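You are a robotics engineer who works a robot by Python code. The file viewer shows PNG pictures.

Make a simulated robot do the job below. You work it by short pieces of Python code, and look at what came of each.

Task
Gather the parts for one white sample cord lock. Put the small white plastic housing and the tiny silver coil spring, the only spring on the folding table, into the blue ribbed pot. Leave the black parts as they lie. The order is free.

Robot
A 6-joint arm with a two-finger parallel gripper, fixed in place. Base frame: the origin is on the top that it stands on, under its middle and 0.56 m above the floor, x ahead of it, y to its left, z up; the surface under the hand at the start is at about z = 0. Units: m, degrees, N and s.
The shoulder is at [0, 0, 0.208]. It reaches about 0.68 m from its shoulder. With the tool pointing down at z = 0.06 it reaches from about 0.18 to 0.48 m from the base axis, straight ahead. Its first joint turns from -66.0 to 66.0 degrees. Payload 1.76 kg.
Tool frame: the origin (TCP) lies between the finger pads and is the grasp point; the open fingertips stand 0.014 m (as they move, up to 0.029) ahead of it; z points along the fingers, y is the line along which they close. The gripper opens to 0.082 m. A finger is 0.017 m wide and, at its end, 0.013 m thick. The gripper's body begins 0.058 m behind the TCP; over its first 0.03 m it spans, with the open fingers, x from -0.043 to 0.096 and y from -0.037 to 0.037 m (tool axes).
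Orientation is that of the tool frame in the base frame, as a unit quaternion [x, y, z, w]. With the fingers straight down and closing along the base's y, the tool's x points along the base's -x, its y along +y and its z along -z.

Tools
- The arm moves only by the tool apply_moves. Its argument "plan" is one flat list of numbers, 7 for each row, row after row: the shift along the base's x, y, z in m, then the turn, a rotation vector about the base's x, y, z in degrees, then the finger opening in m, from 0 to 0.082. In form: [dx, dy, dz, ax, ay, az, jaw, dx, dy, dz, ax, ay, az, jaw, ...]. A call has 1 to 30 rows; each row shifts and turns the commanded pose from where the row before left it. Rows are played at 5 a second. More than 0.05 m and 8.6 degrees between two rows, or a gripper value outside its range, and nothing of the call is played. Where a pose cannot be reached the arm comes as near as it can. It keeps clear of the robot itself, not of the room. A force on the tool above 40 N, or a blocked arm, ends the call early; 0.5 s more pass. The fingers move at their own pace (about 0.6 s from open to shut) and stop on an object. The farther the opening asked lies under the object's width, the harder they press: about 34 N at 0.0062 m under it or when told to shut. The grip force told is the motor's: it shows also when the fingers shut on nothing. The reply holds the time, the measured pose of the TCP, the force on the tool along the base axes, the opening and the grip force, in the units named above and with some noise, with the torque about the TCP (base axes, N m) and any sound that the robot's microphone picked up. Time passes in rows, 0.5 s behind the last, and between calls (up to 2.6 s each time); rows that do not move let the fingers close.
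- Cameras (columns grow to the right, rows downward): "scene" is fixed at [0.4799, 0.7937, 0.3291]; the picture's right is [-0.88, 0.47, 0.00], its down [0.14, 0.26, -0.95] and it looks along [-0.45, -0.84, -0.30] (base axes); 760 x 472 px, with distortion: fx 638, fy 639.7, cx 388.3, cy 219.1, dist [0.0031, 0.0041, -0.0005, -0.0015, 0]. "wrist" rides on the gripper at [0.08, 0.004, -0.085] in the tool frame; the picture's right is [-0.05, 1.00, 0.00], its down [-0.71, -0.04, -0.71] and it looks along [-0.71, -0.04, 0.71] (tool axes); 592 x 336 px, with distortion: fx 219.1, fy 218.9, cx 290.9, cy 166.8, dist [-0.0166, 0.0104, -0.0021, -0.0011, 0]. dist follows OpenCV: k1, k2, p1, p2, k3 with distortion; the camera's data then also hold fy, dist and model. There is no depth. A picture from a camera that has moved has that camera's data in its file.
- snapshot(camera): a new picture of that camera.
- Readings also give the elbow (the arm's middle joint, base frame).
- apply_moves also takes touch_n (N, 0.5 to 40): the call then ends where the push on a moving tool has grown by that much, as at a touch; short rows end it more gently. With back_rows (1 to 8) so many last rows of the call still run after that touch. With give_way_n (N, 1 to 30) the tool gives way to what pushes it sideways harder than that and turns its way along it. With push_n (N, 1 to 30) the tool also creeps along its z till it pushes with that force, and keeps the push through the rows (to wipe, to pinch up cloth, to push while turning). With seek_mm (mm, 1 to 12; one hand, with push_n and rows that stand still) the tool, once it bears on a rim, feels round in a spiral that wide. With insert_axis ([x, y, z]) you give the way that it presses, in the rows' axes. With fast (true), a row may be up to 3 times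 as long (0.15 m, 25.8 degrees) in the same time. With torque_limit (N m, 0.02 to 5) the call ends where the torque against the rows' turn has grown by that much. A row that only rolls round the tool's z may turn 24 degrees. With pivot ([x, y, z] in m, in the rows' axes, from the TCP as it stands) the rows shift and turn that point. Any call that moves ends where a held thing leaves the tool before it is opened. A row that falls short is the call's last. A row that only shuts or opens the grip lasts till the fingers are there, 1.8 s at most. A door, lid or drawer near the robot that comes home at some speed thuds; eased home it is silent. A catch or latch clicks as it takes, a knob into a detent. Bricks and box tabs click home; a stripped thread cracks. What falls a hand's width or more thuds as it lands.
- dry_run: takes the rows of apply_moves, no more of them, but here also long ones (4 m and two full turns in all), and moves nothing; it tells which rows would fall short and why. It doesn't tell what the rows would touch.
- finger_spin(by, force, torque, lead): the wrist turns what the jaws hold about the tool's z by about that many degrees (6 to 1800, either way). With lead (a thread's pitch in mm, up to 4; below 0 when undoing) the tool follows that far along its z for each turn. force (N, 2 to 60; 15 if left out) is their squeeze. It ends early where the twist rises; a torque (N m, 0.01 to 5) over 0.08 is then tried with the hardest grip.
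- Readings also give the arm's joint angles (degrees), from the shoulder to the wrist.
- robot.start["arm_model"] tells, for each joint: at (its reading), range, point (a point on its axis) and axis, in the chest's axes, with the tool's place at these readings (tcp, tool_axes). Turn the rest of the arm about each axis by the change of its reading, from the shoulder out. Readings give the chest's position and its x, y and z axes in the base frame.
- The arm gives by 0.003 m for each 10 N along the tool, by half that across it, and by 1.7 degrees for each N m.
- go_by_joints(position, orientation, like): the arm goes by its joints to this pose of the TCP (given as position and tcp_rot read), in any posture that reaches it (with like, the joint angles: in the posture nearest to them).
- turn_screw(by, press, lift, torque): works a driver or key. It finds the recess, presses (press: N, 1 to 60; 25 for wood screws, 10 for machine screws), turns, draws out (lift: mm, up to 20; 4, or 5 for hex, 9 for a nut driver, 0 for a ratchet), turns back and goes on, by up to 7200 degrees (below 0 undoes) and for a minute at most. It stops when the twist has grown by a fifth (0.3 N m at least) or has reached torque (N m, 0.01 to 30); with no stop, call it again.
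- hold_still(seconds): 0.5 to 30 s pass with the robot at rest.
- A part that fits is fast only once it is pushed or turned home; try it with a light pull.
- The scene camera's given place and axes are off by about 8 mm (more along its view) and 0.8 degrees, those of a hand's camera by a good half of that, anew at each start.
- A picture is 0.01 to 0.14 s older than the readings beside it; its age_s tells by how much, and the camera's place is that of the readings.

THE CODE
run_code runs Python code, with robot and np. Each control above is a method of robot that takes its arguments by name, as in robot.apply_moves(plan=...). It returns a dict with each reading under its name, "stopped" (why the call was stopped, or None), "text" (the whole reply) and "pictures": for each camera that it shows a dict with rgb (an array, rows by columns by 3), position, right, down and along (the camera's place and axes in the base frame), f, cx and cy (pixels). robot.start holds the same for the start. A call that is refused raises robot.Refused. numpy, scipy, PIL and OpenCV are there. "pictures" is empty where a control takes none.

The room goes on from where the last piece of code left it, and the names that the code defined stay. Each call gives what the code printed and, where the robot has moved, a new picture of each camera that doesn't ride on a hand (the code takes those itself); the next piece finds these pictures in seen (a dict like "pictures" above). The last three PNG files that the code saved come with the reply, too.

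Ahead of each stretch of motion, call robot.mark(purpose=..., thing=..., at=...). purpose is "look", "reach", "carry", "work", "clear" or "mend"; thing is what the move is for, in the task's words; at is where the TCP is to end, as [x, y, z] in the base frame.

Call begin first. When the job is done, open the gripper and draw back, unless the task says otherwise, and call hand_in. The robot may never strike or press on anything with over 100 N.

Request:
begin()

```text
The code runs in /workdir/runs/start0.
time: 0.0
position: [0.2534, 0.1915, 0.2844]
tcp_rot: [0.0, 1.0, 0.0, -0.001]
wrist_force: [-0.1, 0.1, 0.0]
torque: [-0.01, 0.0, -0.04]
grip_width: 0.0818
grip_force: 0.1
joint angles: [-37.2, 11.9, 0.0, 72.3, 0.4, 95.8, 36.8]
elbow: [0.0562, 0.042, 0.4265]
chest position: [0.0011, -0.0017, 0.2079]
chest axes: [[1.0, 0.0002, 0.0], [-0.0002, 1.0, 0.0], [0.0, 0.0, 1.0]]
at 0 s; pictures: scene
```

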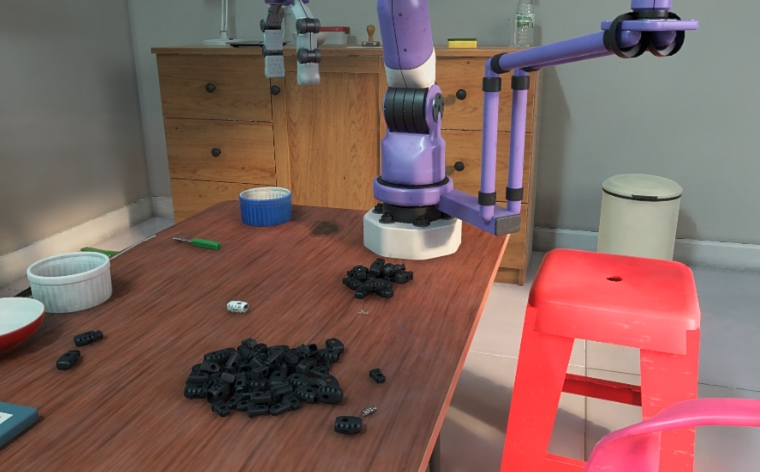

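```python
import cv2
from PIL import Image
print(robot.start.keys())
print(robot.start['arm_model'])
s=robot.snapshot(camera='scene'); w=robot.snapshot(camera='wrist')
S=s['pictures']['scene']; W=w['pictures']['wrist']
for P in (S,W):
    print({k:v for k,v in P.items() if k!='rgb'})
Image.fromarray(S['rgb']).resize((1520,944),Image.LANCZOS).save('s.png')
Image.fromarray(W['rgb']).resize((1776,1008),Image.LANCZOS).save('w.png')
```

```text
dict_keys(['stopped', 'text', 'time', 'position', 'tcp_rot', 'wrist_force', 'torque', 'grip_width', 'grip_force', 'joint angles', 'elbow', 'chest position', 'chest axes', 'pictures', 'arm_model'])
{'at': [-37.16, 11.9, 0.0, 72.29, 0.4, 95.8, 36.76], 'range': [[-64.0, 64.0], [-84.0, 118.0], [0.0, 0.0], [2.0, 147.0], [-84.0, 84.0], [-115.0, 115.0], [-172.0, 172.0]], 'point': [[0.0, 0.0, -0.108], [0.0, 0.0, 0.0], [0.0114, 0.0086, 0.0676], [0.0572, 0.0433, 0.2204], [0.2121, 0.1608, 0.2651], [0.2533, 0.1915, 0.2703], [0.2533, 0.1916, 0.2093]], 'axis': [[0.0, 0.0, -1.0], [-0.6041, 0.7969, 0.0], [0.0, 0.0, 0.0], [-0.6041, 0.7969, 0.0], [0.0807, 0.0612, -0.9949], [-0.5986, 0.801, 0.0007], [-0.0002, 0.0007, -1.0]], 'slides': [False, False, False, False, False, False, False], 'tcp': [0.2532, 0.1917, 0.0759], 'tool_axes': [[-1.0, -0.0002, 0.0002], [-0.0002, 1.0, 0.0007], [-0.0002, 0.0007, -1.0]]}
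{'position': array([0.4799, 0.7937, 0.3291]), 'right': array([-0.8826,  0.4701,  0.    ]), 'down': array([ 0.1394,  0.2617, -0.955 ]), 'along': array([-0.449 , -0.8429, -0.2965]), 'f': 638.0, 'cx': 388.3, 'cy': 219.1, 'fy': 639.7, 'dist': array([ 0.0031,  0.0041, -0.0005, -0.0015,  0.    ]), 'model': 'radial', 'age_s': 0.057}
{'position': array([0.1742, 0.1961, 0.3696]), 'right': array([0.0522, 0.9986, 0.0017]), 'down': array([ 0.7057, -0.0381,  0.7075]), 'along': array([ 0.7065, -0.0357, -0.7068]), 'f': 219.1, 'cx': 290.9, 'cy': 166.8, 'fy': 218.9, 'dist': array([-0.0166,  0.0104, -0.0021, -0.0011,  0.    ]), 'model': 'radial', 'age_s': 0.051}
at 0 s; pictures: s.png, w.png
```

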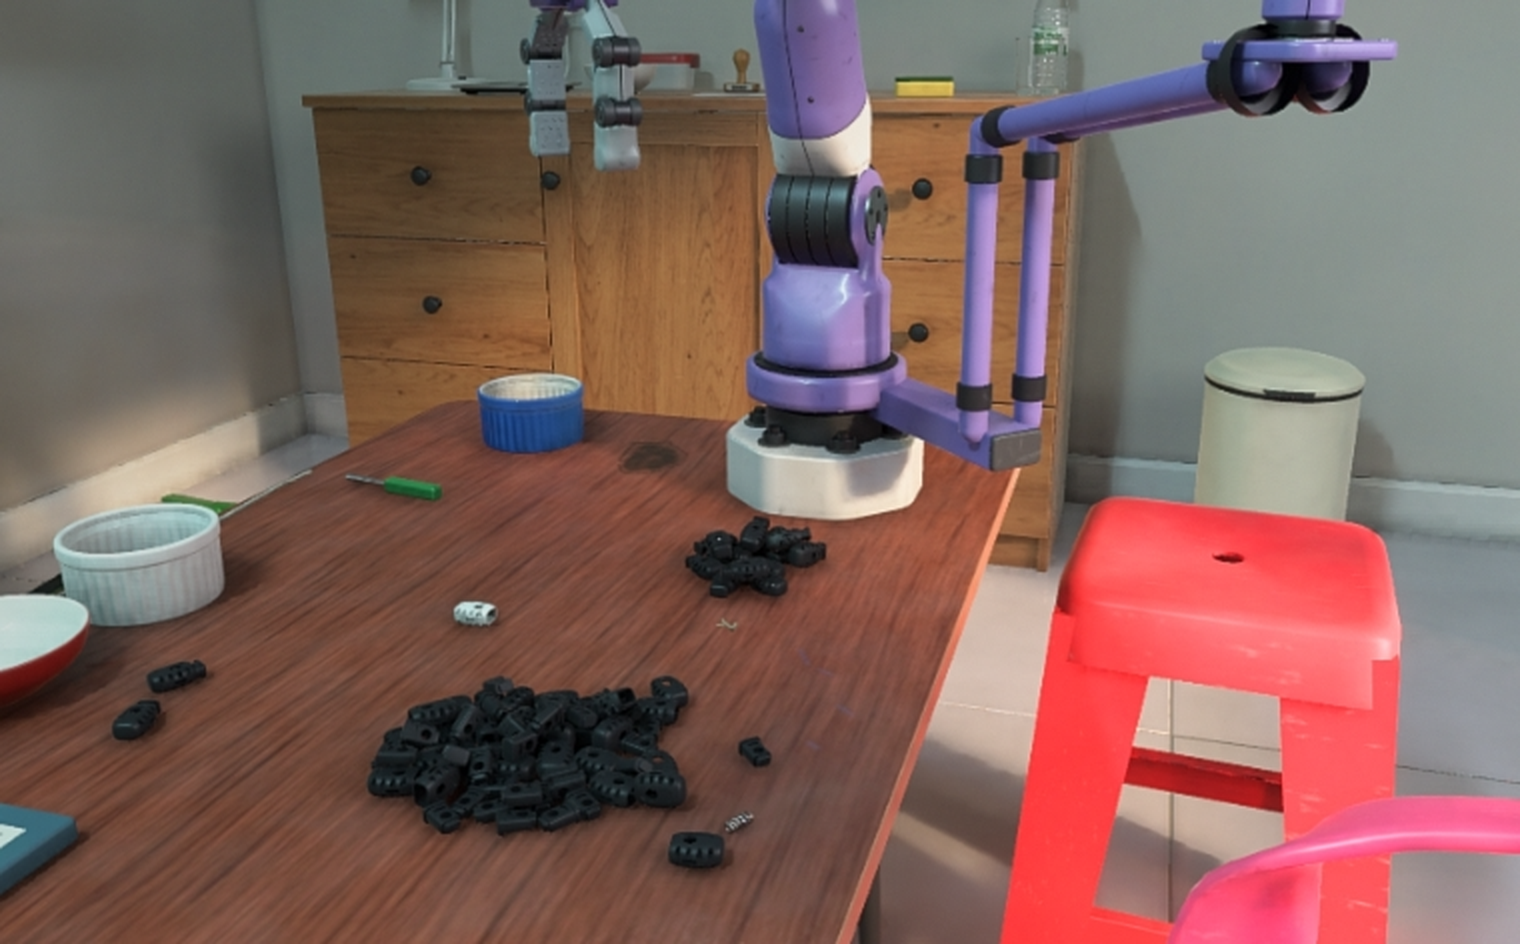

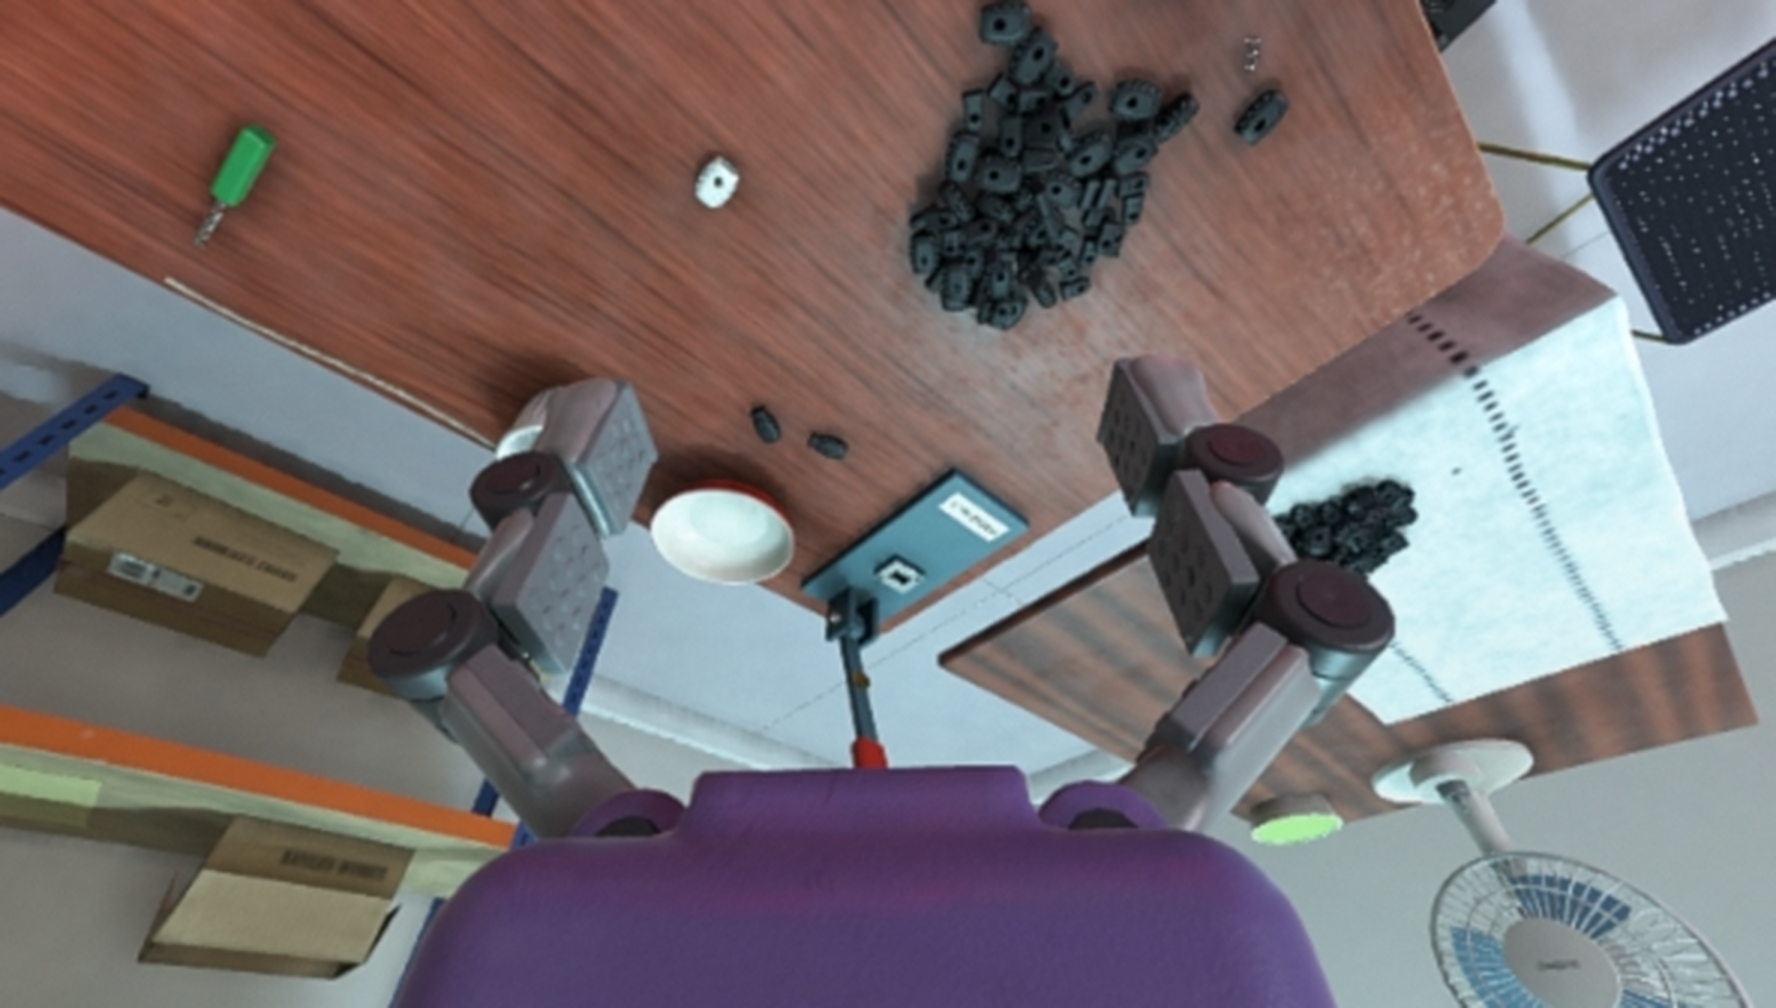

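```python
from scipy.spatial.transform import Rotation as R
def Kof(P): return np.array([[P['f'],0,P['cx']],[0,P.get('fy',P['f']),P['cy']],[0,0,1]])
def ray(P,u,v):
    p=cv2.undistortPoints(np.array([[[u,v]]],float),Kof(P),np.array(P['dist']))[0,0]
    d=p[0]*P['right']+p[1]*P['down']+P['along']
    return np.array(P['position']),d/np.linalg.norm(d)
def onz(P,u,v,z=0):
    o,d=ray(P,u,v); return o+d*(z-o[2])/d[2]
def proj(P,X):
    X=np.atleast_2d(X)-P['position']
    C=np.stack([X@P['right'],X@P['down'],X@P['along']],1)
    return cv2.projectPoints(C,np.zeros(3),np.zeros(3),Kof(P),np.array(P['dist']))[0][:,0]
def tri(obs):
    A=np.zeros((3,3));b=np.zeros(3);rs=[]
    for P,u,v in obs:
        o,d=ray(P,u,v);M=np.eye(3)-np.outer(d,d);A+=M;b+=M@o;rs.append((o,M))
    X=np.linalg.solve(A,b)
    return X,[float(np.linalg.norm(M@(X-o))) for o,M in rs]
def crop(P,u,v,r,name,k=None):
    img=P['rgb'] if isinstance(P,dict) else P
    k=k or int(900/(2*r))
    im=Image.fromarray(img).crop((u-r,v-r,u+r,v+r)).resize((2*r*k,2*r*k),Image.BICUBIC)
    if name: im.save(name)
    return im
np.set_printoptions(precision=4,suppress=True)
print('housing',onz(S,237,306.5,0.006),onz(W,238.7,60.3,0.006),tri([(S,237,306.5),(W,238.7,60.3)]))
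print('spring',onz(S,369,410.5,0.003),onz(W,417,17.5,0.003),tri([(S,369,410.5),(W,417,17.5)]))
print('black',onz(S,348,424.5,0.006),onz(W,420,38.5,0.006),tri([(S,348,424.5),(W,420,38.5)]))
print('green',tri([(S,206,244),(W,80.5,55)]))
print('thing',onz(S,363,312,0.0))
print('pot bottom front',onz(S,266,226,0), 'L',onz(S,241.5,219,0),'R',onz(S,291,218,0))
ims=[crop(S,237,306,20,None,12),crop(S,362,415,20,None,12),crop(S,363,312,20,None,12),crop(W,239,60,20,None,12),crop(W,417,22,20,None,12),crop(S,266,207,40,None,6)]
M=Image.new('RGB',(1440,960))
for i,im in enumerate(ims): M.paste(im,(480*(i%3),480*(i//3)))
M.save('m.png')
```

```text
housing [0.3127 0.0985 0.006 ] [0.2955 0.1079 0.006 ] (array([0.3052, 0.1029, 0.0031]), [0.009061256995855823, 0.009061256995855757])
spring [0.2667 0.3575 0.003 ] [0.2525 0.3714 0.003 ] (array([0.2603, 0.3658, 0.0062]), [0.009367948546224402, 0.00936794854622431])
black [0.2931 0.3713 0.006 ] [0.2788 0.3838 0.006 ] (array([0.2865, 0.3788, 0.0084]), [0.009148168857909682, 0.009148168857909658])
green (array([ 0.2855, -0.1499, -0.002 ]), [0.008495564881376465, 0.008495564881376517])
thing [0.1821 0.1709 0.    ]
pot bottom front [ 0.1812 -0.204   0.    ] L [ 0.2065 -0.2623  0.    ] R [ 0.1286 -0.2275  0.    ]
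at 0 s; pictures: m.png
```

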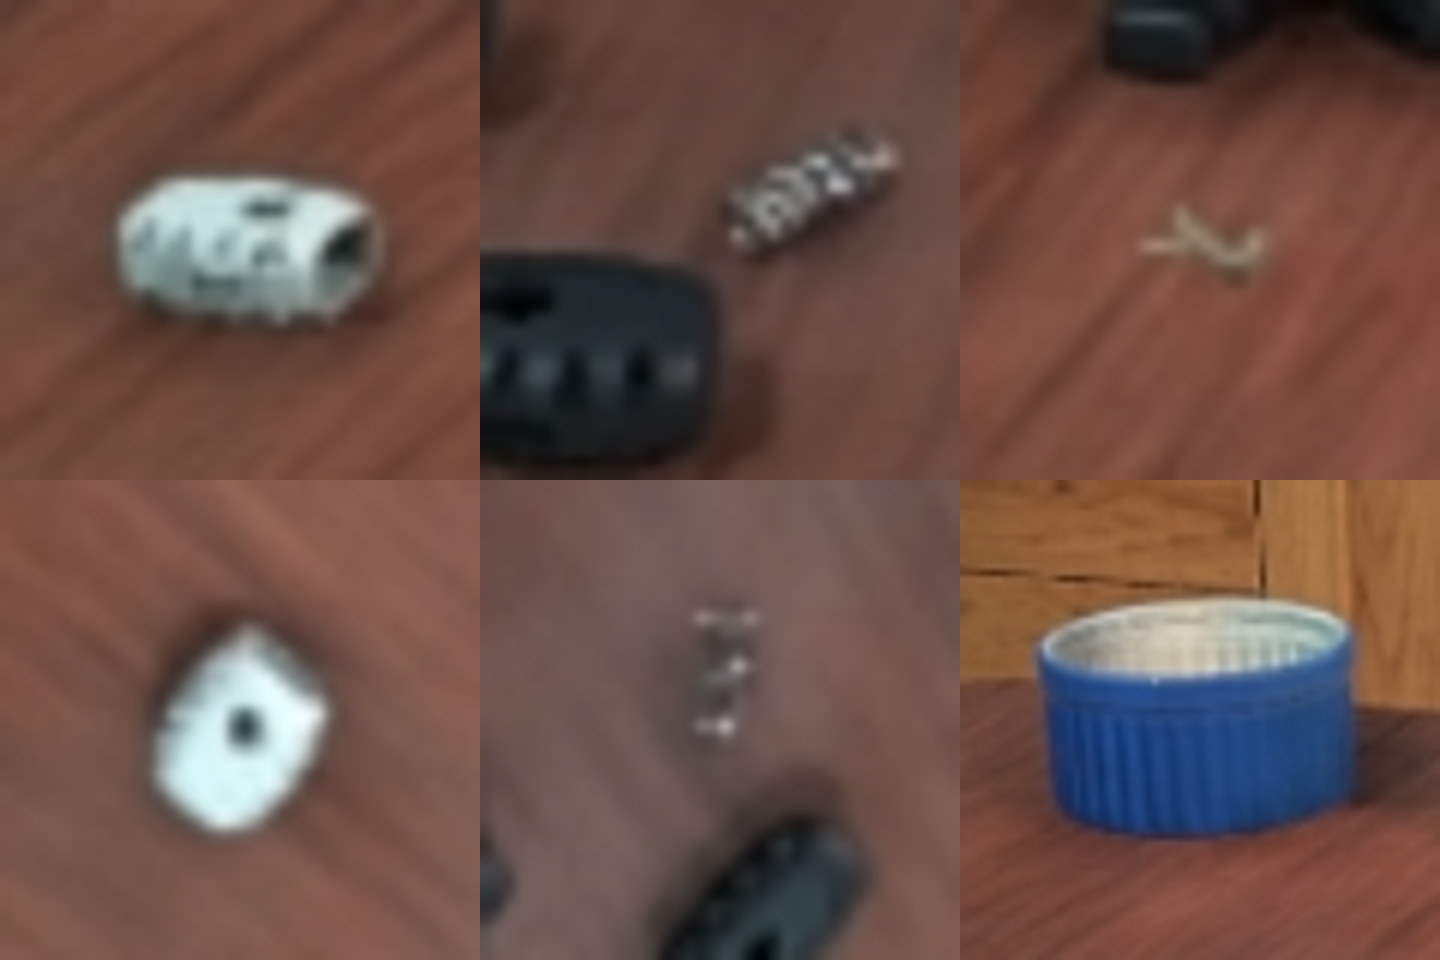

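```python
def snap(cam,n=6):
    acc=[];Ps=[];rs=[]
    for i in range(n):
        r=robot.snapshot(camera=cam);P=r['pictures'][cam];acc.append(P['rgb'].astype(float));Ps.append(P);rs.append(r)
    Q=dict(Ps[-1]);Q['rgb']=np.clip(np.mean(acc,0)+.5,0,255).astype(np.uint8)
    for k in('position','right','down','along'):Q[k]=np.mean([p[k] for p in Ps],0)
    Q['r']=rs[-1]
    return Q
S0=snap('scene');W0=snap('wrist')
print(W0['r']['text']); print(W0['r'].keys())
def top(P,cx,cy,half,z,n=800):
    # x up, y left
    g=np.linspace(half,-half,n);Y,X=np.meshgrid(cy+g,cx+g)
    uv=proj(P,np.stack([X.ravel(),Y.ravel(),np.full(X.size,z)],1)).reshape(n,n,2).astype(np.float32)
    return cv2.remap(P['rgb'],uv[...,0],uv[...,1],cv2.INTER_CUBIC)
Image.fromarray(np.hstack([top(S0,.28,.1,.4,.003),top(W0,.28,.1,.4,.003)])).save('t.png')
Image.fromarray(np.vstack([np.hstack([top(S0,.3127,.0985,.04,.006,500),top(W0,.2955,.1079,.04,.006,500)]),np.hstack([top(S0,.2667,.3575,.04,.003,500),top(W0,.2525,.3714,.04,.003,500)])])).save('t2.png')
crop(S0,292,45,50,'g.png')
```

```text
taken
dict_keys(['stopped', 'text', 'taken', 'pictures'])
at 0 s; pictures: t.png, t2.png, g.png
```

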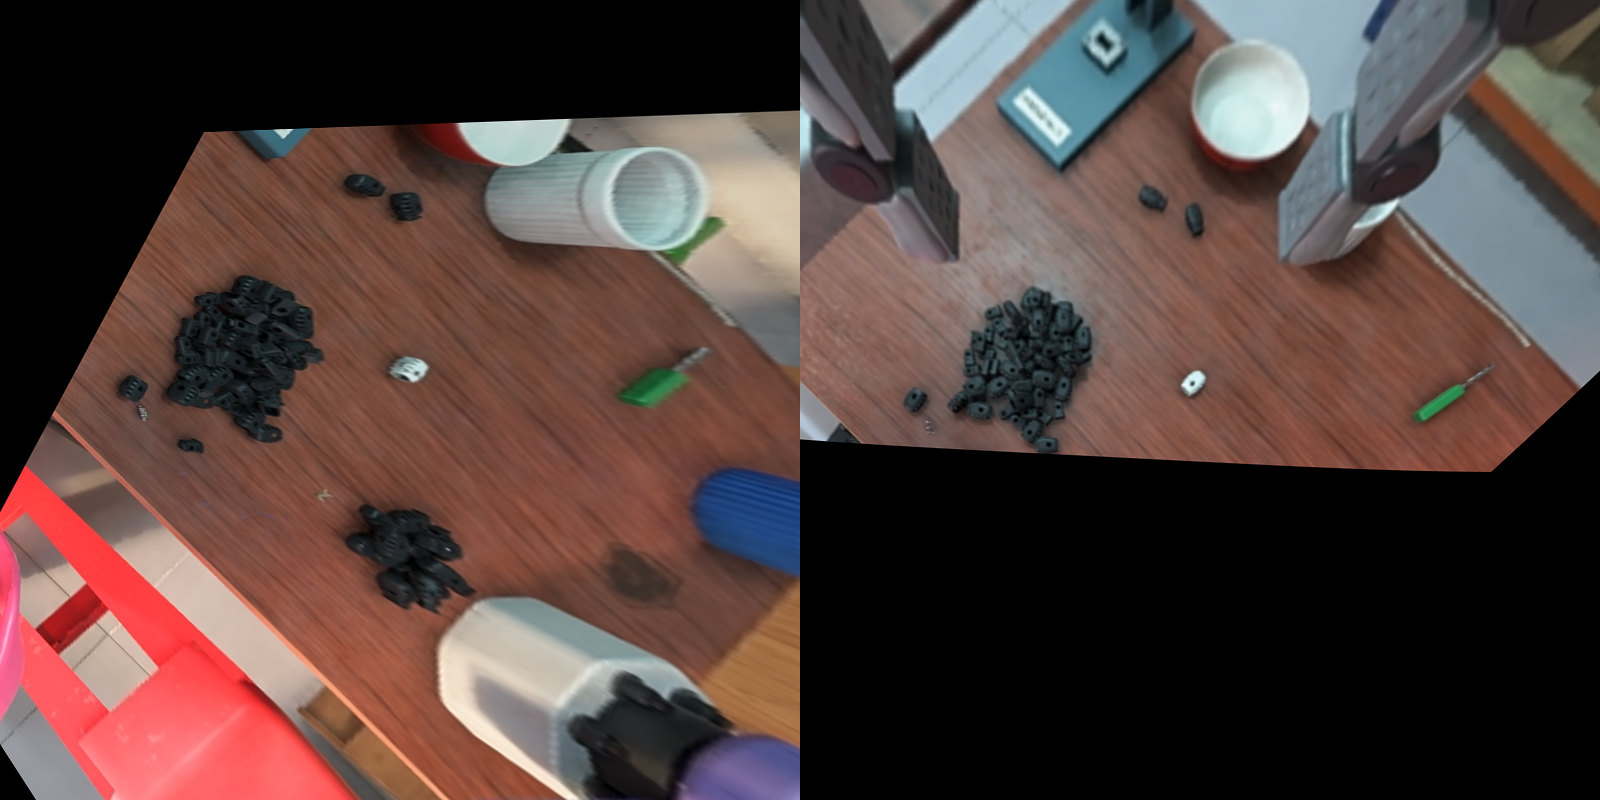

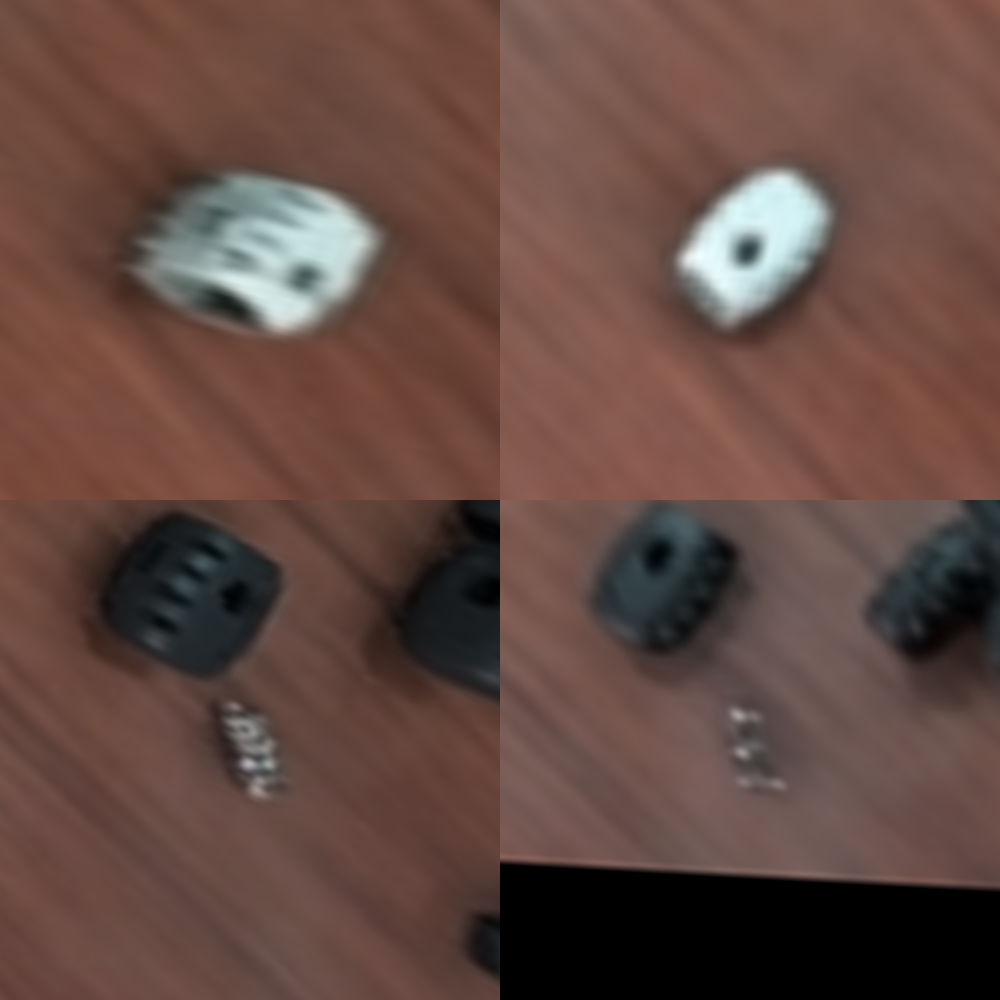

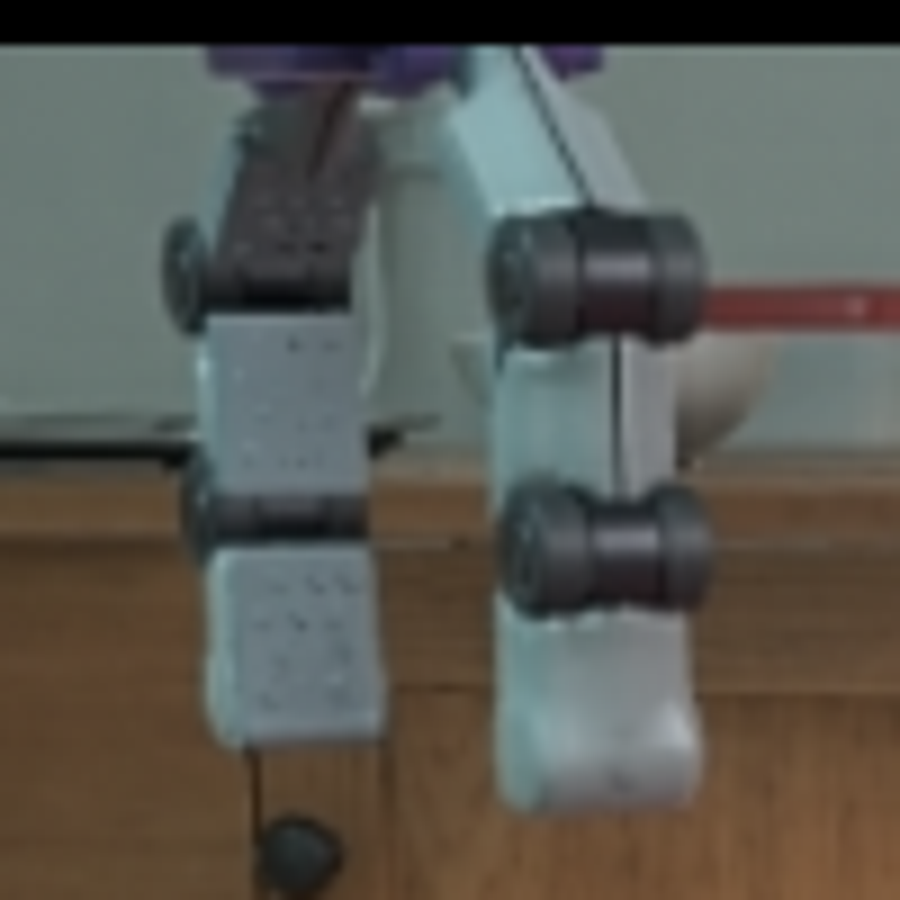

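```python
p0=np.array(robot.start['position']);q0=np.array(robot.start['tcp_rot'])
tips=np.array([[p0[0]+sx*.0085,p0[1]+sy*.041,p0[2]-.014] for sy in(-1,1) for sx in(1,-1)])
print(proj(S0,tips));print(proj(W0,tips))
print('base',proj(S0,[[0,0,0],[0,0,.1],[0,0,.208]]))
for z in(.08,.1): print('bar end',onz(S0,508,225,z),onz(S0,487,215,z),onz(S0,514,210,z))
for z in(.26,.28,.3): print(z,onz(S0,493,65,z),onz(S0,520,62,z),onz(S0,628,40,z),onz(S0,665,40,z))
crop(W0,190,155,45,'a.png');crop(W0,395,150,45,'b.png')
# pot rim
rim=[(266-40+(u-960)/6-.5,207-40+(v-480)/6-.5) for u,v in[(1037,652),(1352,625),(1190,682),(1200,600),(1100,680),(1290,665),(1110,615),(1300,603)]]
for z in(.04,.045,.05,.055):
    X=np.array([onz(S0,u,v,z) for u,v in rim])[:,:2]
    A=np.c_[2*X,np.ones(len(X))];c=np.linalg.lstsq(A,(X**2).sum(1),rcond=None)[0]
    print(z,c[:2],np.sqrt(c[2]+c[0]**2+c[1]**2))
```

```text
[[281.4141  80.1339]
 [297.0633  79.463 ]
 [310.7429  87.2006]
 [327.8214  86.3587]]
[[223.524  156.0273]
 [215.2782 133.3853]
 [359.0272 150.5801]
 [364.2598 126.8644]]
base [[421.0594 244.9416]
 [422.0808 181.6096]
 [423.2377 108.5956]]
bar end [-0.0206  0.18    0.08  ] [-0.0232  0.1316  0.08  ] [-0.0704  0.1299  0.08  ]
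bar end [0.0196 0.2293 0.1   ] [0.0172 0.1848 0.1   ] [-0.0262  0.1832  0.1   ]
0.26 [-0.1722 -0.0675  0.26  ] [-0.2617 -0.1089  0.26  ] [-1.4579 -0.9538  0.26  ] [-1.5761 -0.887   0.26  ]
0.28 [0.0165 0.1818 0.28  ] [-0.0471  0.1523  0.28  ] [-0.897 -0.448  0.28 ] [-0.981  -0.4005  0.28  ]
0.3 [0.2053 0.431  0.3   ] [0.1676 0.4136 0.3   ] [-0.3361  0.0578  0.3   ] [-0.3859  0.0859  0.3   ]
0.04 [ 0.1607 -0.2657] 0.04598762155628446
0.045 [ 0.1662 -0.2474] 0.04519226317585919
0.05 [ 0.1718 -0.229 ] 0.04439690479543041
0.055 [ 0.1773 -0.2107] 0.04360154641500389
at 0 s; pictures: a.png, b.png
```

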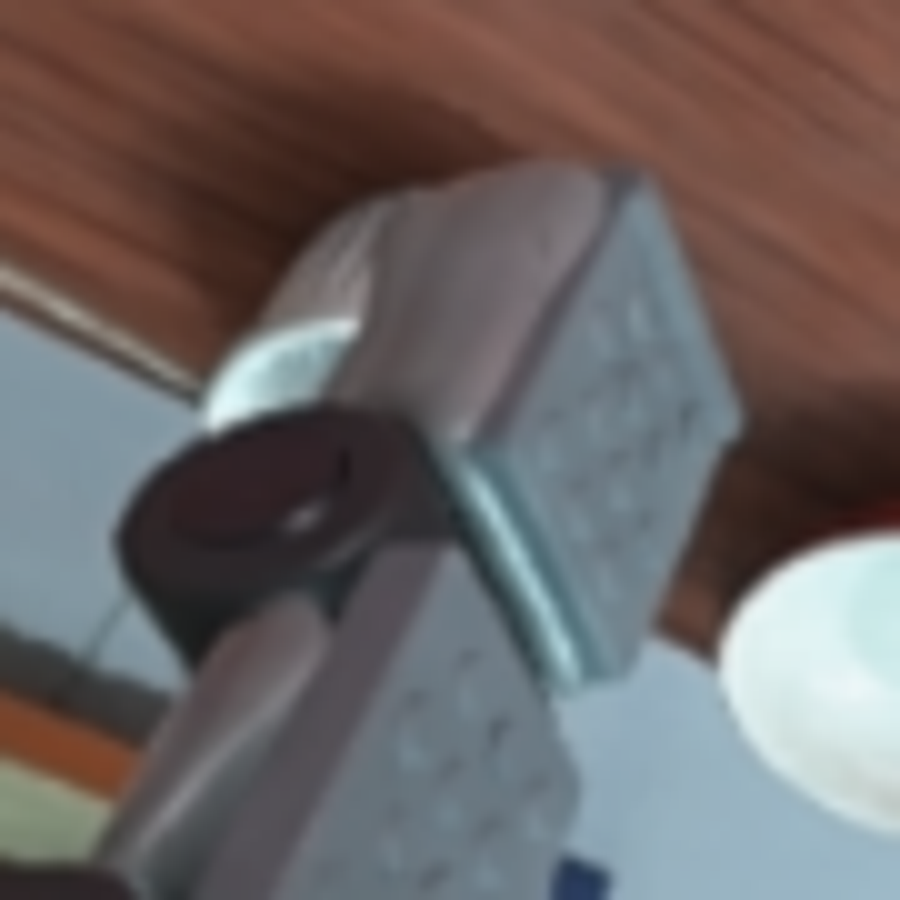

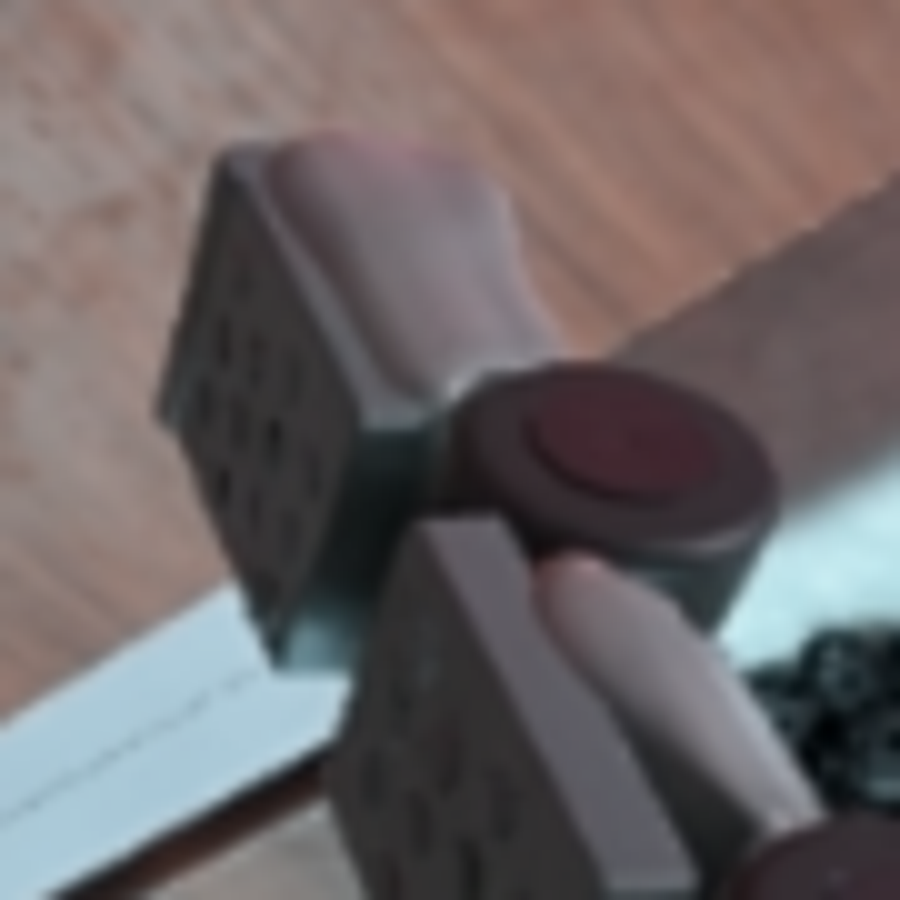

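```python
cmd={'p':p0.copy(),'yaw':0.0,'jaw':0.082}
def mj(t): return 3*t**2-2*t**3
def rows_line(p,yaw,jaw,n):
    p=np.array(p,float);rows=[];prev=0
    for i in range(1,n+1):
        s=mj(i/n);d=s-prev;prev=s
        rows.append([*((p-cmd['p'])*d),0,0,(yaw-cmd['yaw'])*d,jaw])
    return np.array(rows)
def play(rows,**kw):
    rows=np.array(rows,float)
    r=robot.apply_moves(plan=[float(x) for x in rows.ravel()],**kw)
    cmd['p']=cmd['p']+rows[:,:3].sum(0);cmd['yaw']+=rows[:,5].sum();cmd['jaw']=rows[-1,6]
    print(r['text']);print('stopped',r['stopped'],'cmd',cmd)
    return r
views=[dict(W=W0,S=S0,p=p0,q=q0,g=0.0818)]
def look(r):
    v=dict(W=snap('wrist'),S=snap('scene'),p=np.array(r['position']),q=np.array(r['tcp_rot']),g=r['grip_width'])
    views.append(v);return v
tgt=[0.297,0.107,0.09]
rows=rows_line(tgt,-36,0.04,10)
print(robot.dry_run(plan=[float(x) for x in rows.ravel()])['text'])
robot.mark(purpose='reach',thing='small white plastic housing',at=[0.298,0.106,0.03])
r=play(rows)
v=look(r)
Image.fromarray(v['W']['rgb']).resize((1776,1008),Image.LANCZOS).save('w.png')
```

```text
every row is in reach
time: 2.5
position: [0.296, 0.1064, 0.0906]
tcp_rot: [0.311, 0.951, 0.0, 0.002]
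wrist_force: [-0.1, 0.2, 0.5]
torque: [-0.02, -0.01, 0.02]
grip_width: 0.0403
grip_force: 0.0
joint angles: [-19.8, 20.0, 0.0, 107.4, 0.0, 52.5, 56.0]
elbow: [0.0954, 0.0366, 0.4122]
joints allow a turn about the tool's z of: [110.0, -220.0]
chest position: [0.0011, -0.0017, 0.2079]
chest axes: [[1.0, 0.0, 0.0], [0.0, 1.0, 0.0], [0.0, 0.0, 1.0]]
stopped None cmd {'p': array([0.297, 0.107, 0.09 ]), 'yaw': np.float64(-36.00000000000001), 'jaw': np.float64(0.04)}
at 2 s; pictures: scene, w.png
```

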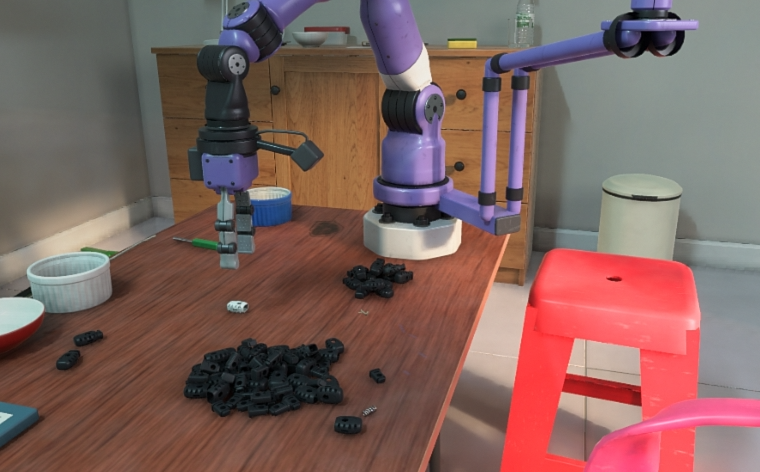

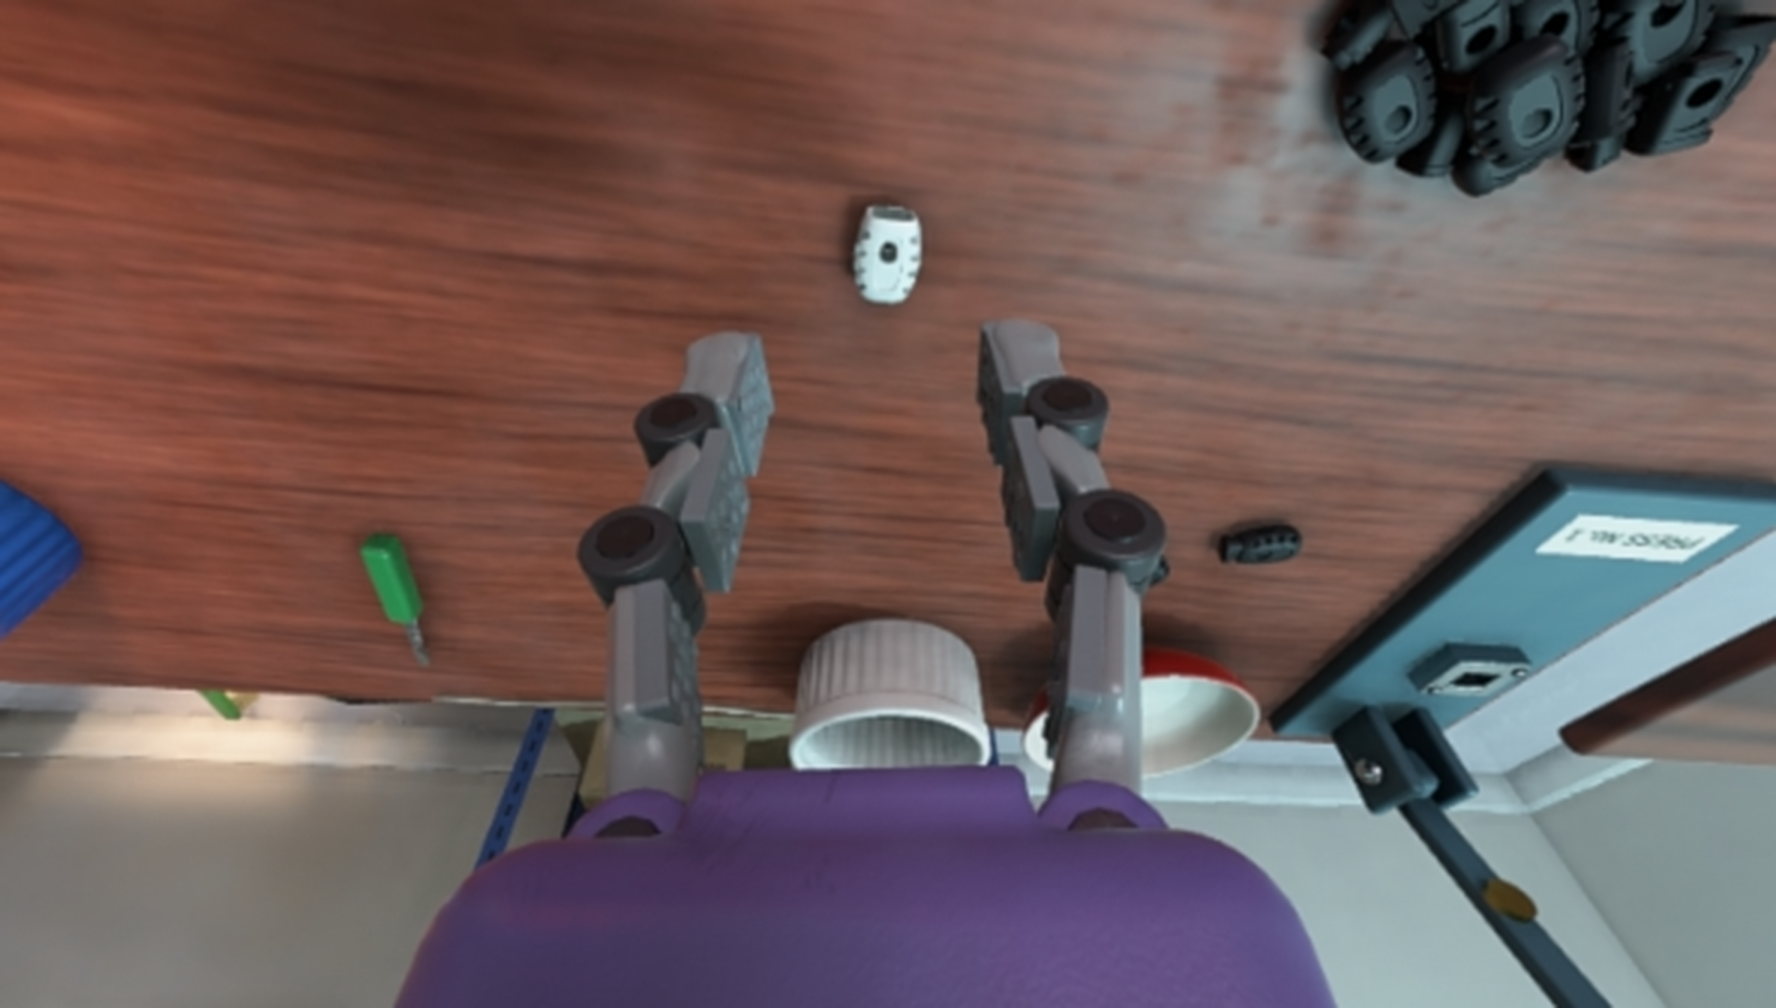

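```python
from PIL import ImageDraw
W1=views[1]['W'];S1=views[1]['S']
def sheet(items,name,cols=4,size=400):
    M=Image.new('RGB',(size*cols,size*((len(items)+cols-1)//cols)))
    for i,it in enumerate(items):
        P,u,v,r=it[:4];k=size//(2*r);im=crop(P,u,v,r,None,k);d=ImageDraw.Draw(im)
        d.text((3,3),f'{i}: o=({u-r},{v-r}) k={k}',fill=(255,255,0))
        if len(it)>4:
            for a,b in it[4]:
                x=(a+.5-(u-r))*k;y=(b+.5-(v-r))*k;d.line([x-4,y,x+4,y],fill=(0,255,0));d.line([x,y-4,x,y+4],fill=(0,255,0))
        M.paste(im,(size*(i%cols),size*(i//cols)))
    M.save(name)
sheet([(W0,239,60,20),(W1,296,84,20),(S0,237,306,20),(S1,234,250,25),
       (W0,78,61,25),(W1,131,199,25),(S0,196,243,25),(W1,246,125,20),
       (W0,324,168,25),(W1,545,175,40),(S0,25,420,25),(W1,338,121,20),
       (W0,266,146,20),(W1,420,181,20),(S0,78,350,25)],'m.png')
print(onz(W1,295.5,84.5,.007))
```

```text
[0.2946 0.1118 0.007 ]
at 2 s; pictures: m.png
```

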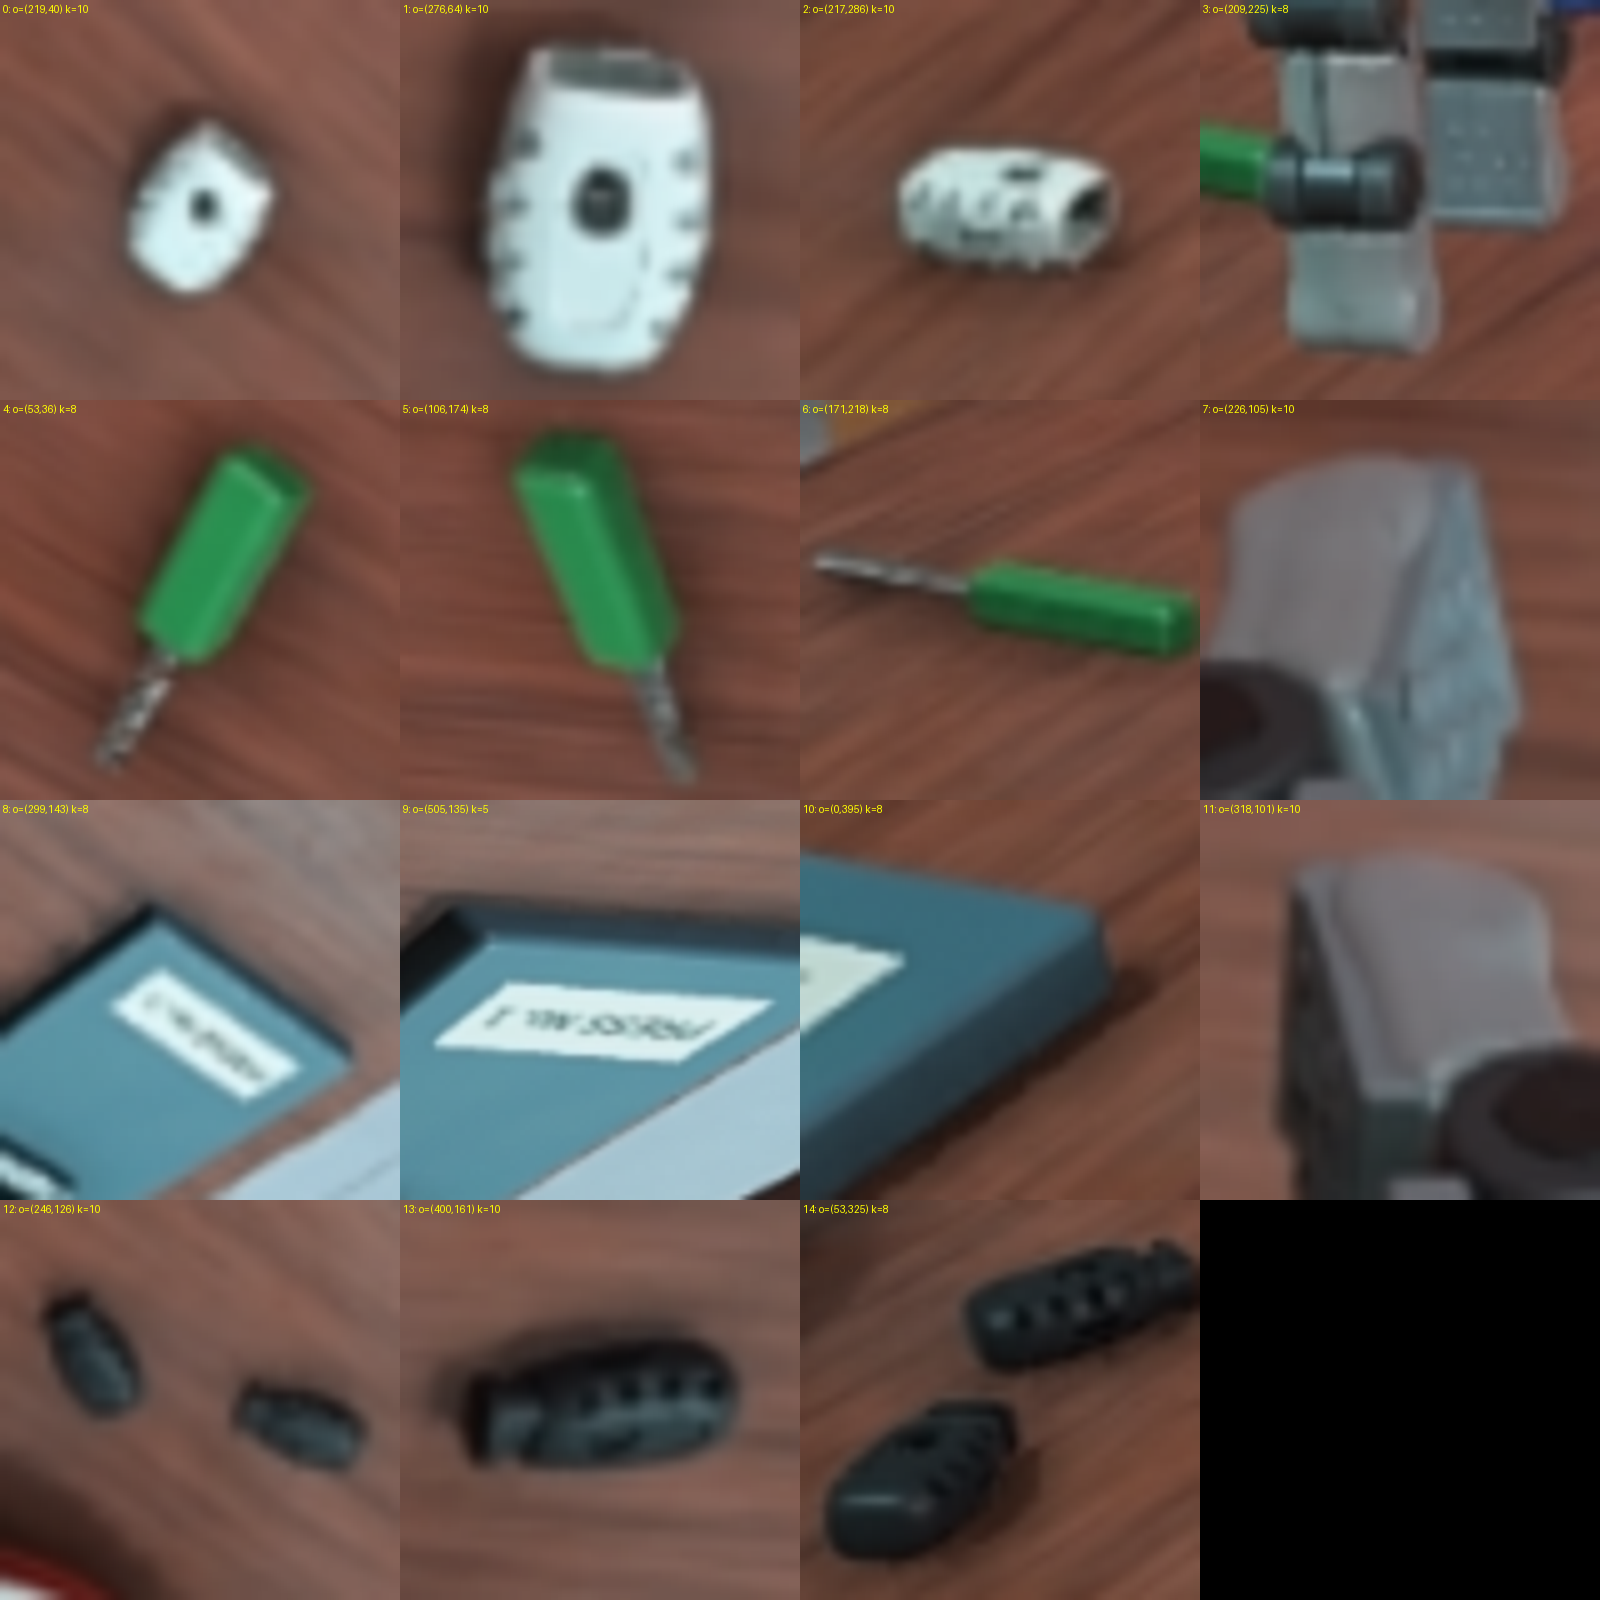

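```python
from scipy.optimize import least_squares
def px(o,k,x,y): return (o[0]+x/k-.5,o[1]+y/k-.5)
OBS={ # name: list of (view index or 'S', (u,v), sigma)
'hole':[(0,(238.9,60.1),.3),(1,(295.7,83.8),.3),('S',(238.8,302.8),.3)],
'gc':[(0,(86.9,46.5),.6),(1,(128,184.25),.6),('S',(216.75,244),.6)],
'bit':[(0,(65.6,81.4),.7),(1,(141.1,221),.7),('S',(172.4,237.75),.7)],
'LA':[(0,(318.75,163.6),.4),(1,(525.9,171.1),.4),('S',(13,414.5),.5)],
'LB':[(0,px((299,143),8,110,207),.4),(1,px((505,135),5,32,245),.5)],
'LC':[(0,px((299,143),8,246,303),.4),(1,px((505,135),5,280,262),.5)],
'LD':[(0,px((299,143),8,302,268),.4),(1,px((505,135),5,377,201),.5)],
'PT':[(0,px((299,143),8,160,122),.6),(1,px((505,135),5,89,138),.6),('S',px((0,395),8,295,113),.8)],
'PB':[(0,px((299,143),8,154,103),.6),(1,px((505,135),5,58,106),.6),('S',px((0,395),8,312,188),.8)],
'b2':[(0,px((246,126),10,302,227),.7),(1,px((400,161),10,206,206),.9),('S',px((53,325),8,120,280),.9)],
'b1':[(0,px((246,126),10,93,158),.7),('S',px((53,325),8,283,105),1)],
'spring':[(0,(417,17.5),.6),('S',(369,410.5),.6)],
'b3':[(0,(420,38.5),.7),('S',(348,424.5),.8)],
}
ZP={'PB':(0.0005,.001),'spring':(.003,.001),'b2':(.0065,.0015),'b1':(.0065,.0015),'b3':(.0065,.0015)}
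# finger obs: (view, cam, sx(tool x), sy(tool y), uv)
FO=[(0,'W',1,-1,(209,127)),(0,'W',-1,-1,(218.8,152)),(0,'W',1,1,(371.5,120)),(0,'W',-1,1,(365.2,145.7)),
(0,'S',-1,-1,(268.2,77.0)),(0,'S',1,-1,(284.3,76.5)),
(1,'W',1,-1,px((226,105),10,272,63)),(1,'W',-1,-1,px((226,105),10,322,310)),(1,'W',1,1,px((318,101),10,93,68)),(1,'W',-1,1,px((318,101),10,77,315)),
(1,'S',-1,-1,px((209,225),8,228,222)),(1,'S',1,-1,px((209,225),8,348,226))]
def corr(P,c):
    Q=dict(P);B=np.stack([P['right'],P['down'],P['along']],1)
    Q['position']=P['position']+B@c[:3];B2=B@R.from_rotvec(c[3:6]).as_matrix()
    Q['right'],Q['down'],Q['along']=B2.T;return Q
def BA(verbose=True):
    global cw,cs,PT,tipz,fw,gapo,ztab,dv
    names=list(OBS);nv=len(views)
    X0=[tri([((S0 if i=='S' else views[i]['W']),*uv) for i,uv,_ in OBS[n]])[0] for n in names]
    x0=np.r_[np.zeros(12),.0085,0,0,np.full(nv,.022),np.zeros(6*nv),np.ravel(X0)]
    def un(x): return x[:6],x[6:12],x[12],x[13],x[14],x[15:15+nv],x[15+nv:15+7*nv].reshape(nv,6),dict(zip(names,x[15+7*nv:].reshape(-1,3)))
    def f(x,lab=None):
        cw,cs,fw,go,zt,tz,dv,PT=un(x);Sx=corr(S0,cs);Ws=[corr(v['W'],cw+dv[i]) for i,v in enumerate(views)]
        e=[cw/[.003,.003,.005,.007,.007,.007],cs/[.006,.006,.01,.012,.012,.012],[(fw-.0085)/.0005,go/.001,zt/.002,(tz[0]-.014)/.0015],(tz-.024)/.02,(dv/[.0004,.0004,.0004,.0015,.0015,.0015]).ravel()]
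        for n in names:
            for i,uv,s in OBS[n]:
                d=proj(Sx if i=='S' else Ws[i],PT[n])[0]-uv;e.append(d/s)
                if lab is not None: lab.append((n,i,d.round(1)))
            if n in ZP:e.append([(PT[n][2]-zt-ZP[n][0])/ZP[n][1]])
        for i,c,sx,sy,uv in FO:
            v=views[i];X=v['p']+R.from_quat(v['q']).apply([sx*fw,sy*(v['g']/2+go),tz[i]])
            d=proj(Sx if c=='S' else corr(v['W'],cw),X)[0]-uv;e.append(d/.8)
            if lab is not None: lab.append(('f',i,c,sx,sy,d.round(1)))
        return np.concatenate(e)
    sol=least_squares(f,x0,x_scale=.001,loss='soft_l1',f_scale=2);cw,cs,fw,gapo,ztab,tipz,dv,PT=un(sol.x)
    sd=un(np.sqrt(np.diag(np.linalg.inv(sol.jac.T@sol.jac))))
    print('cost',sol.cost,'\ncw',cw,sd[0],'\ncs',cs,'\nfw',fw,'gap',gapo,'ztab',ztab,sd[4],'tipz',tipz,sd[5],[v['g'] for v in views])
    if verbose:
        lab=[];f(sol.x,lab);print([l for l in lab if np.abs(l[-1]).max()>.9])
        for n in names:print(n,PT[n],sd[7][n])
BA()
```

```text
cost 18.4251469345293 
cw [ 0.0004  0.0035  0.0075  0.0031 -0.0024  0.0033] [0.0005 0.0011 0.0013 0.0032 0.0037 0.0032] 
cs [ 0.0064  0.0035 -0.0099 -0.0007  0.012   0.0023] 
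fw 0.008565283348997834 gap 0.000647534700366592 ztab -0.0028877109349195666 0.0017064142014007564 tipz [0.0125 0.0299] [0.0015 0.0015] [0.0818, 0.0403]
[('f', 0, 'W', -1, -1, array([-1., -0.]))]
hole [0.2996 0.1087 0.0069] [0.0006 0.0007 0.0016]
gc [ 0.269  -0.1145  0.0064] [0.0011 0.0022 0.0022]
bit [ 0.3189 -0.1927  0.0015] [0.0014 0.003  0.0025]
LA [0.532  0.2409 0.0085] [0.0014 0.0014 0.0017]
LB [0.5436 0.226  0.0104] [0.0031 0.0015 0.0025]
LC [0.5875 0.2687 0.0103] [0.0035 0.0018 0.0025]
LD [0.5742 0.284  0.0095] [0.0033 0.0018 0.0024]
PT [0.5146 0.2392 0.0075] [0.0014 0.0014 0.0017]
PB [ 0.5144  0.2395 -0.0019] [0.0014 0.0014 0.0017]
b2 [0.4861 0.1473 0.0017] [0.0013 0.0014 0.0018]
b1 [0.4642 0.1056 0.002 ] [0.0013 0.0019 0.002 ]
spring [0.2594 0.3709 0.0006] [0.0013 0.0012 0.0018]
b3 [0.2859 0.3836 0.0032] [0.0015 0.0013 0.0019]
at 2 s; pictures: none, as the robot has not moved
```

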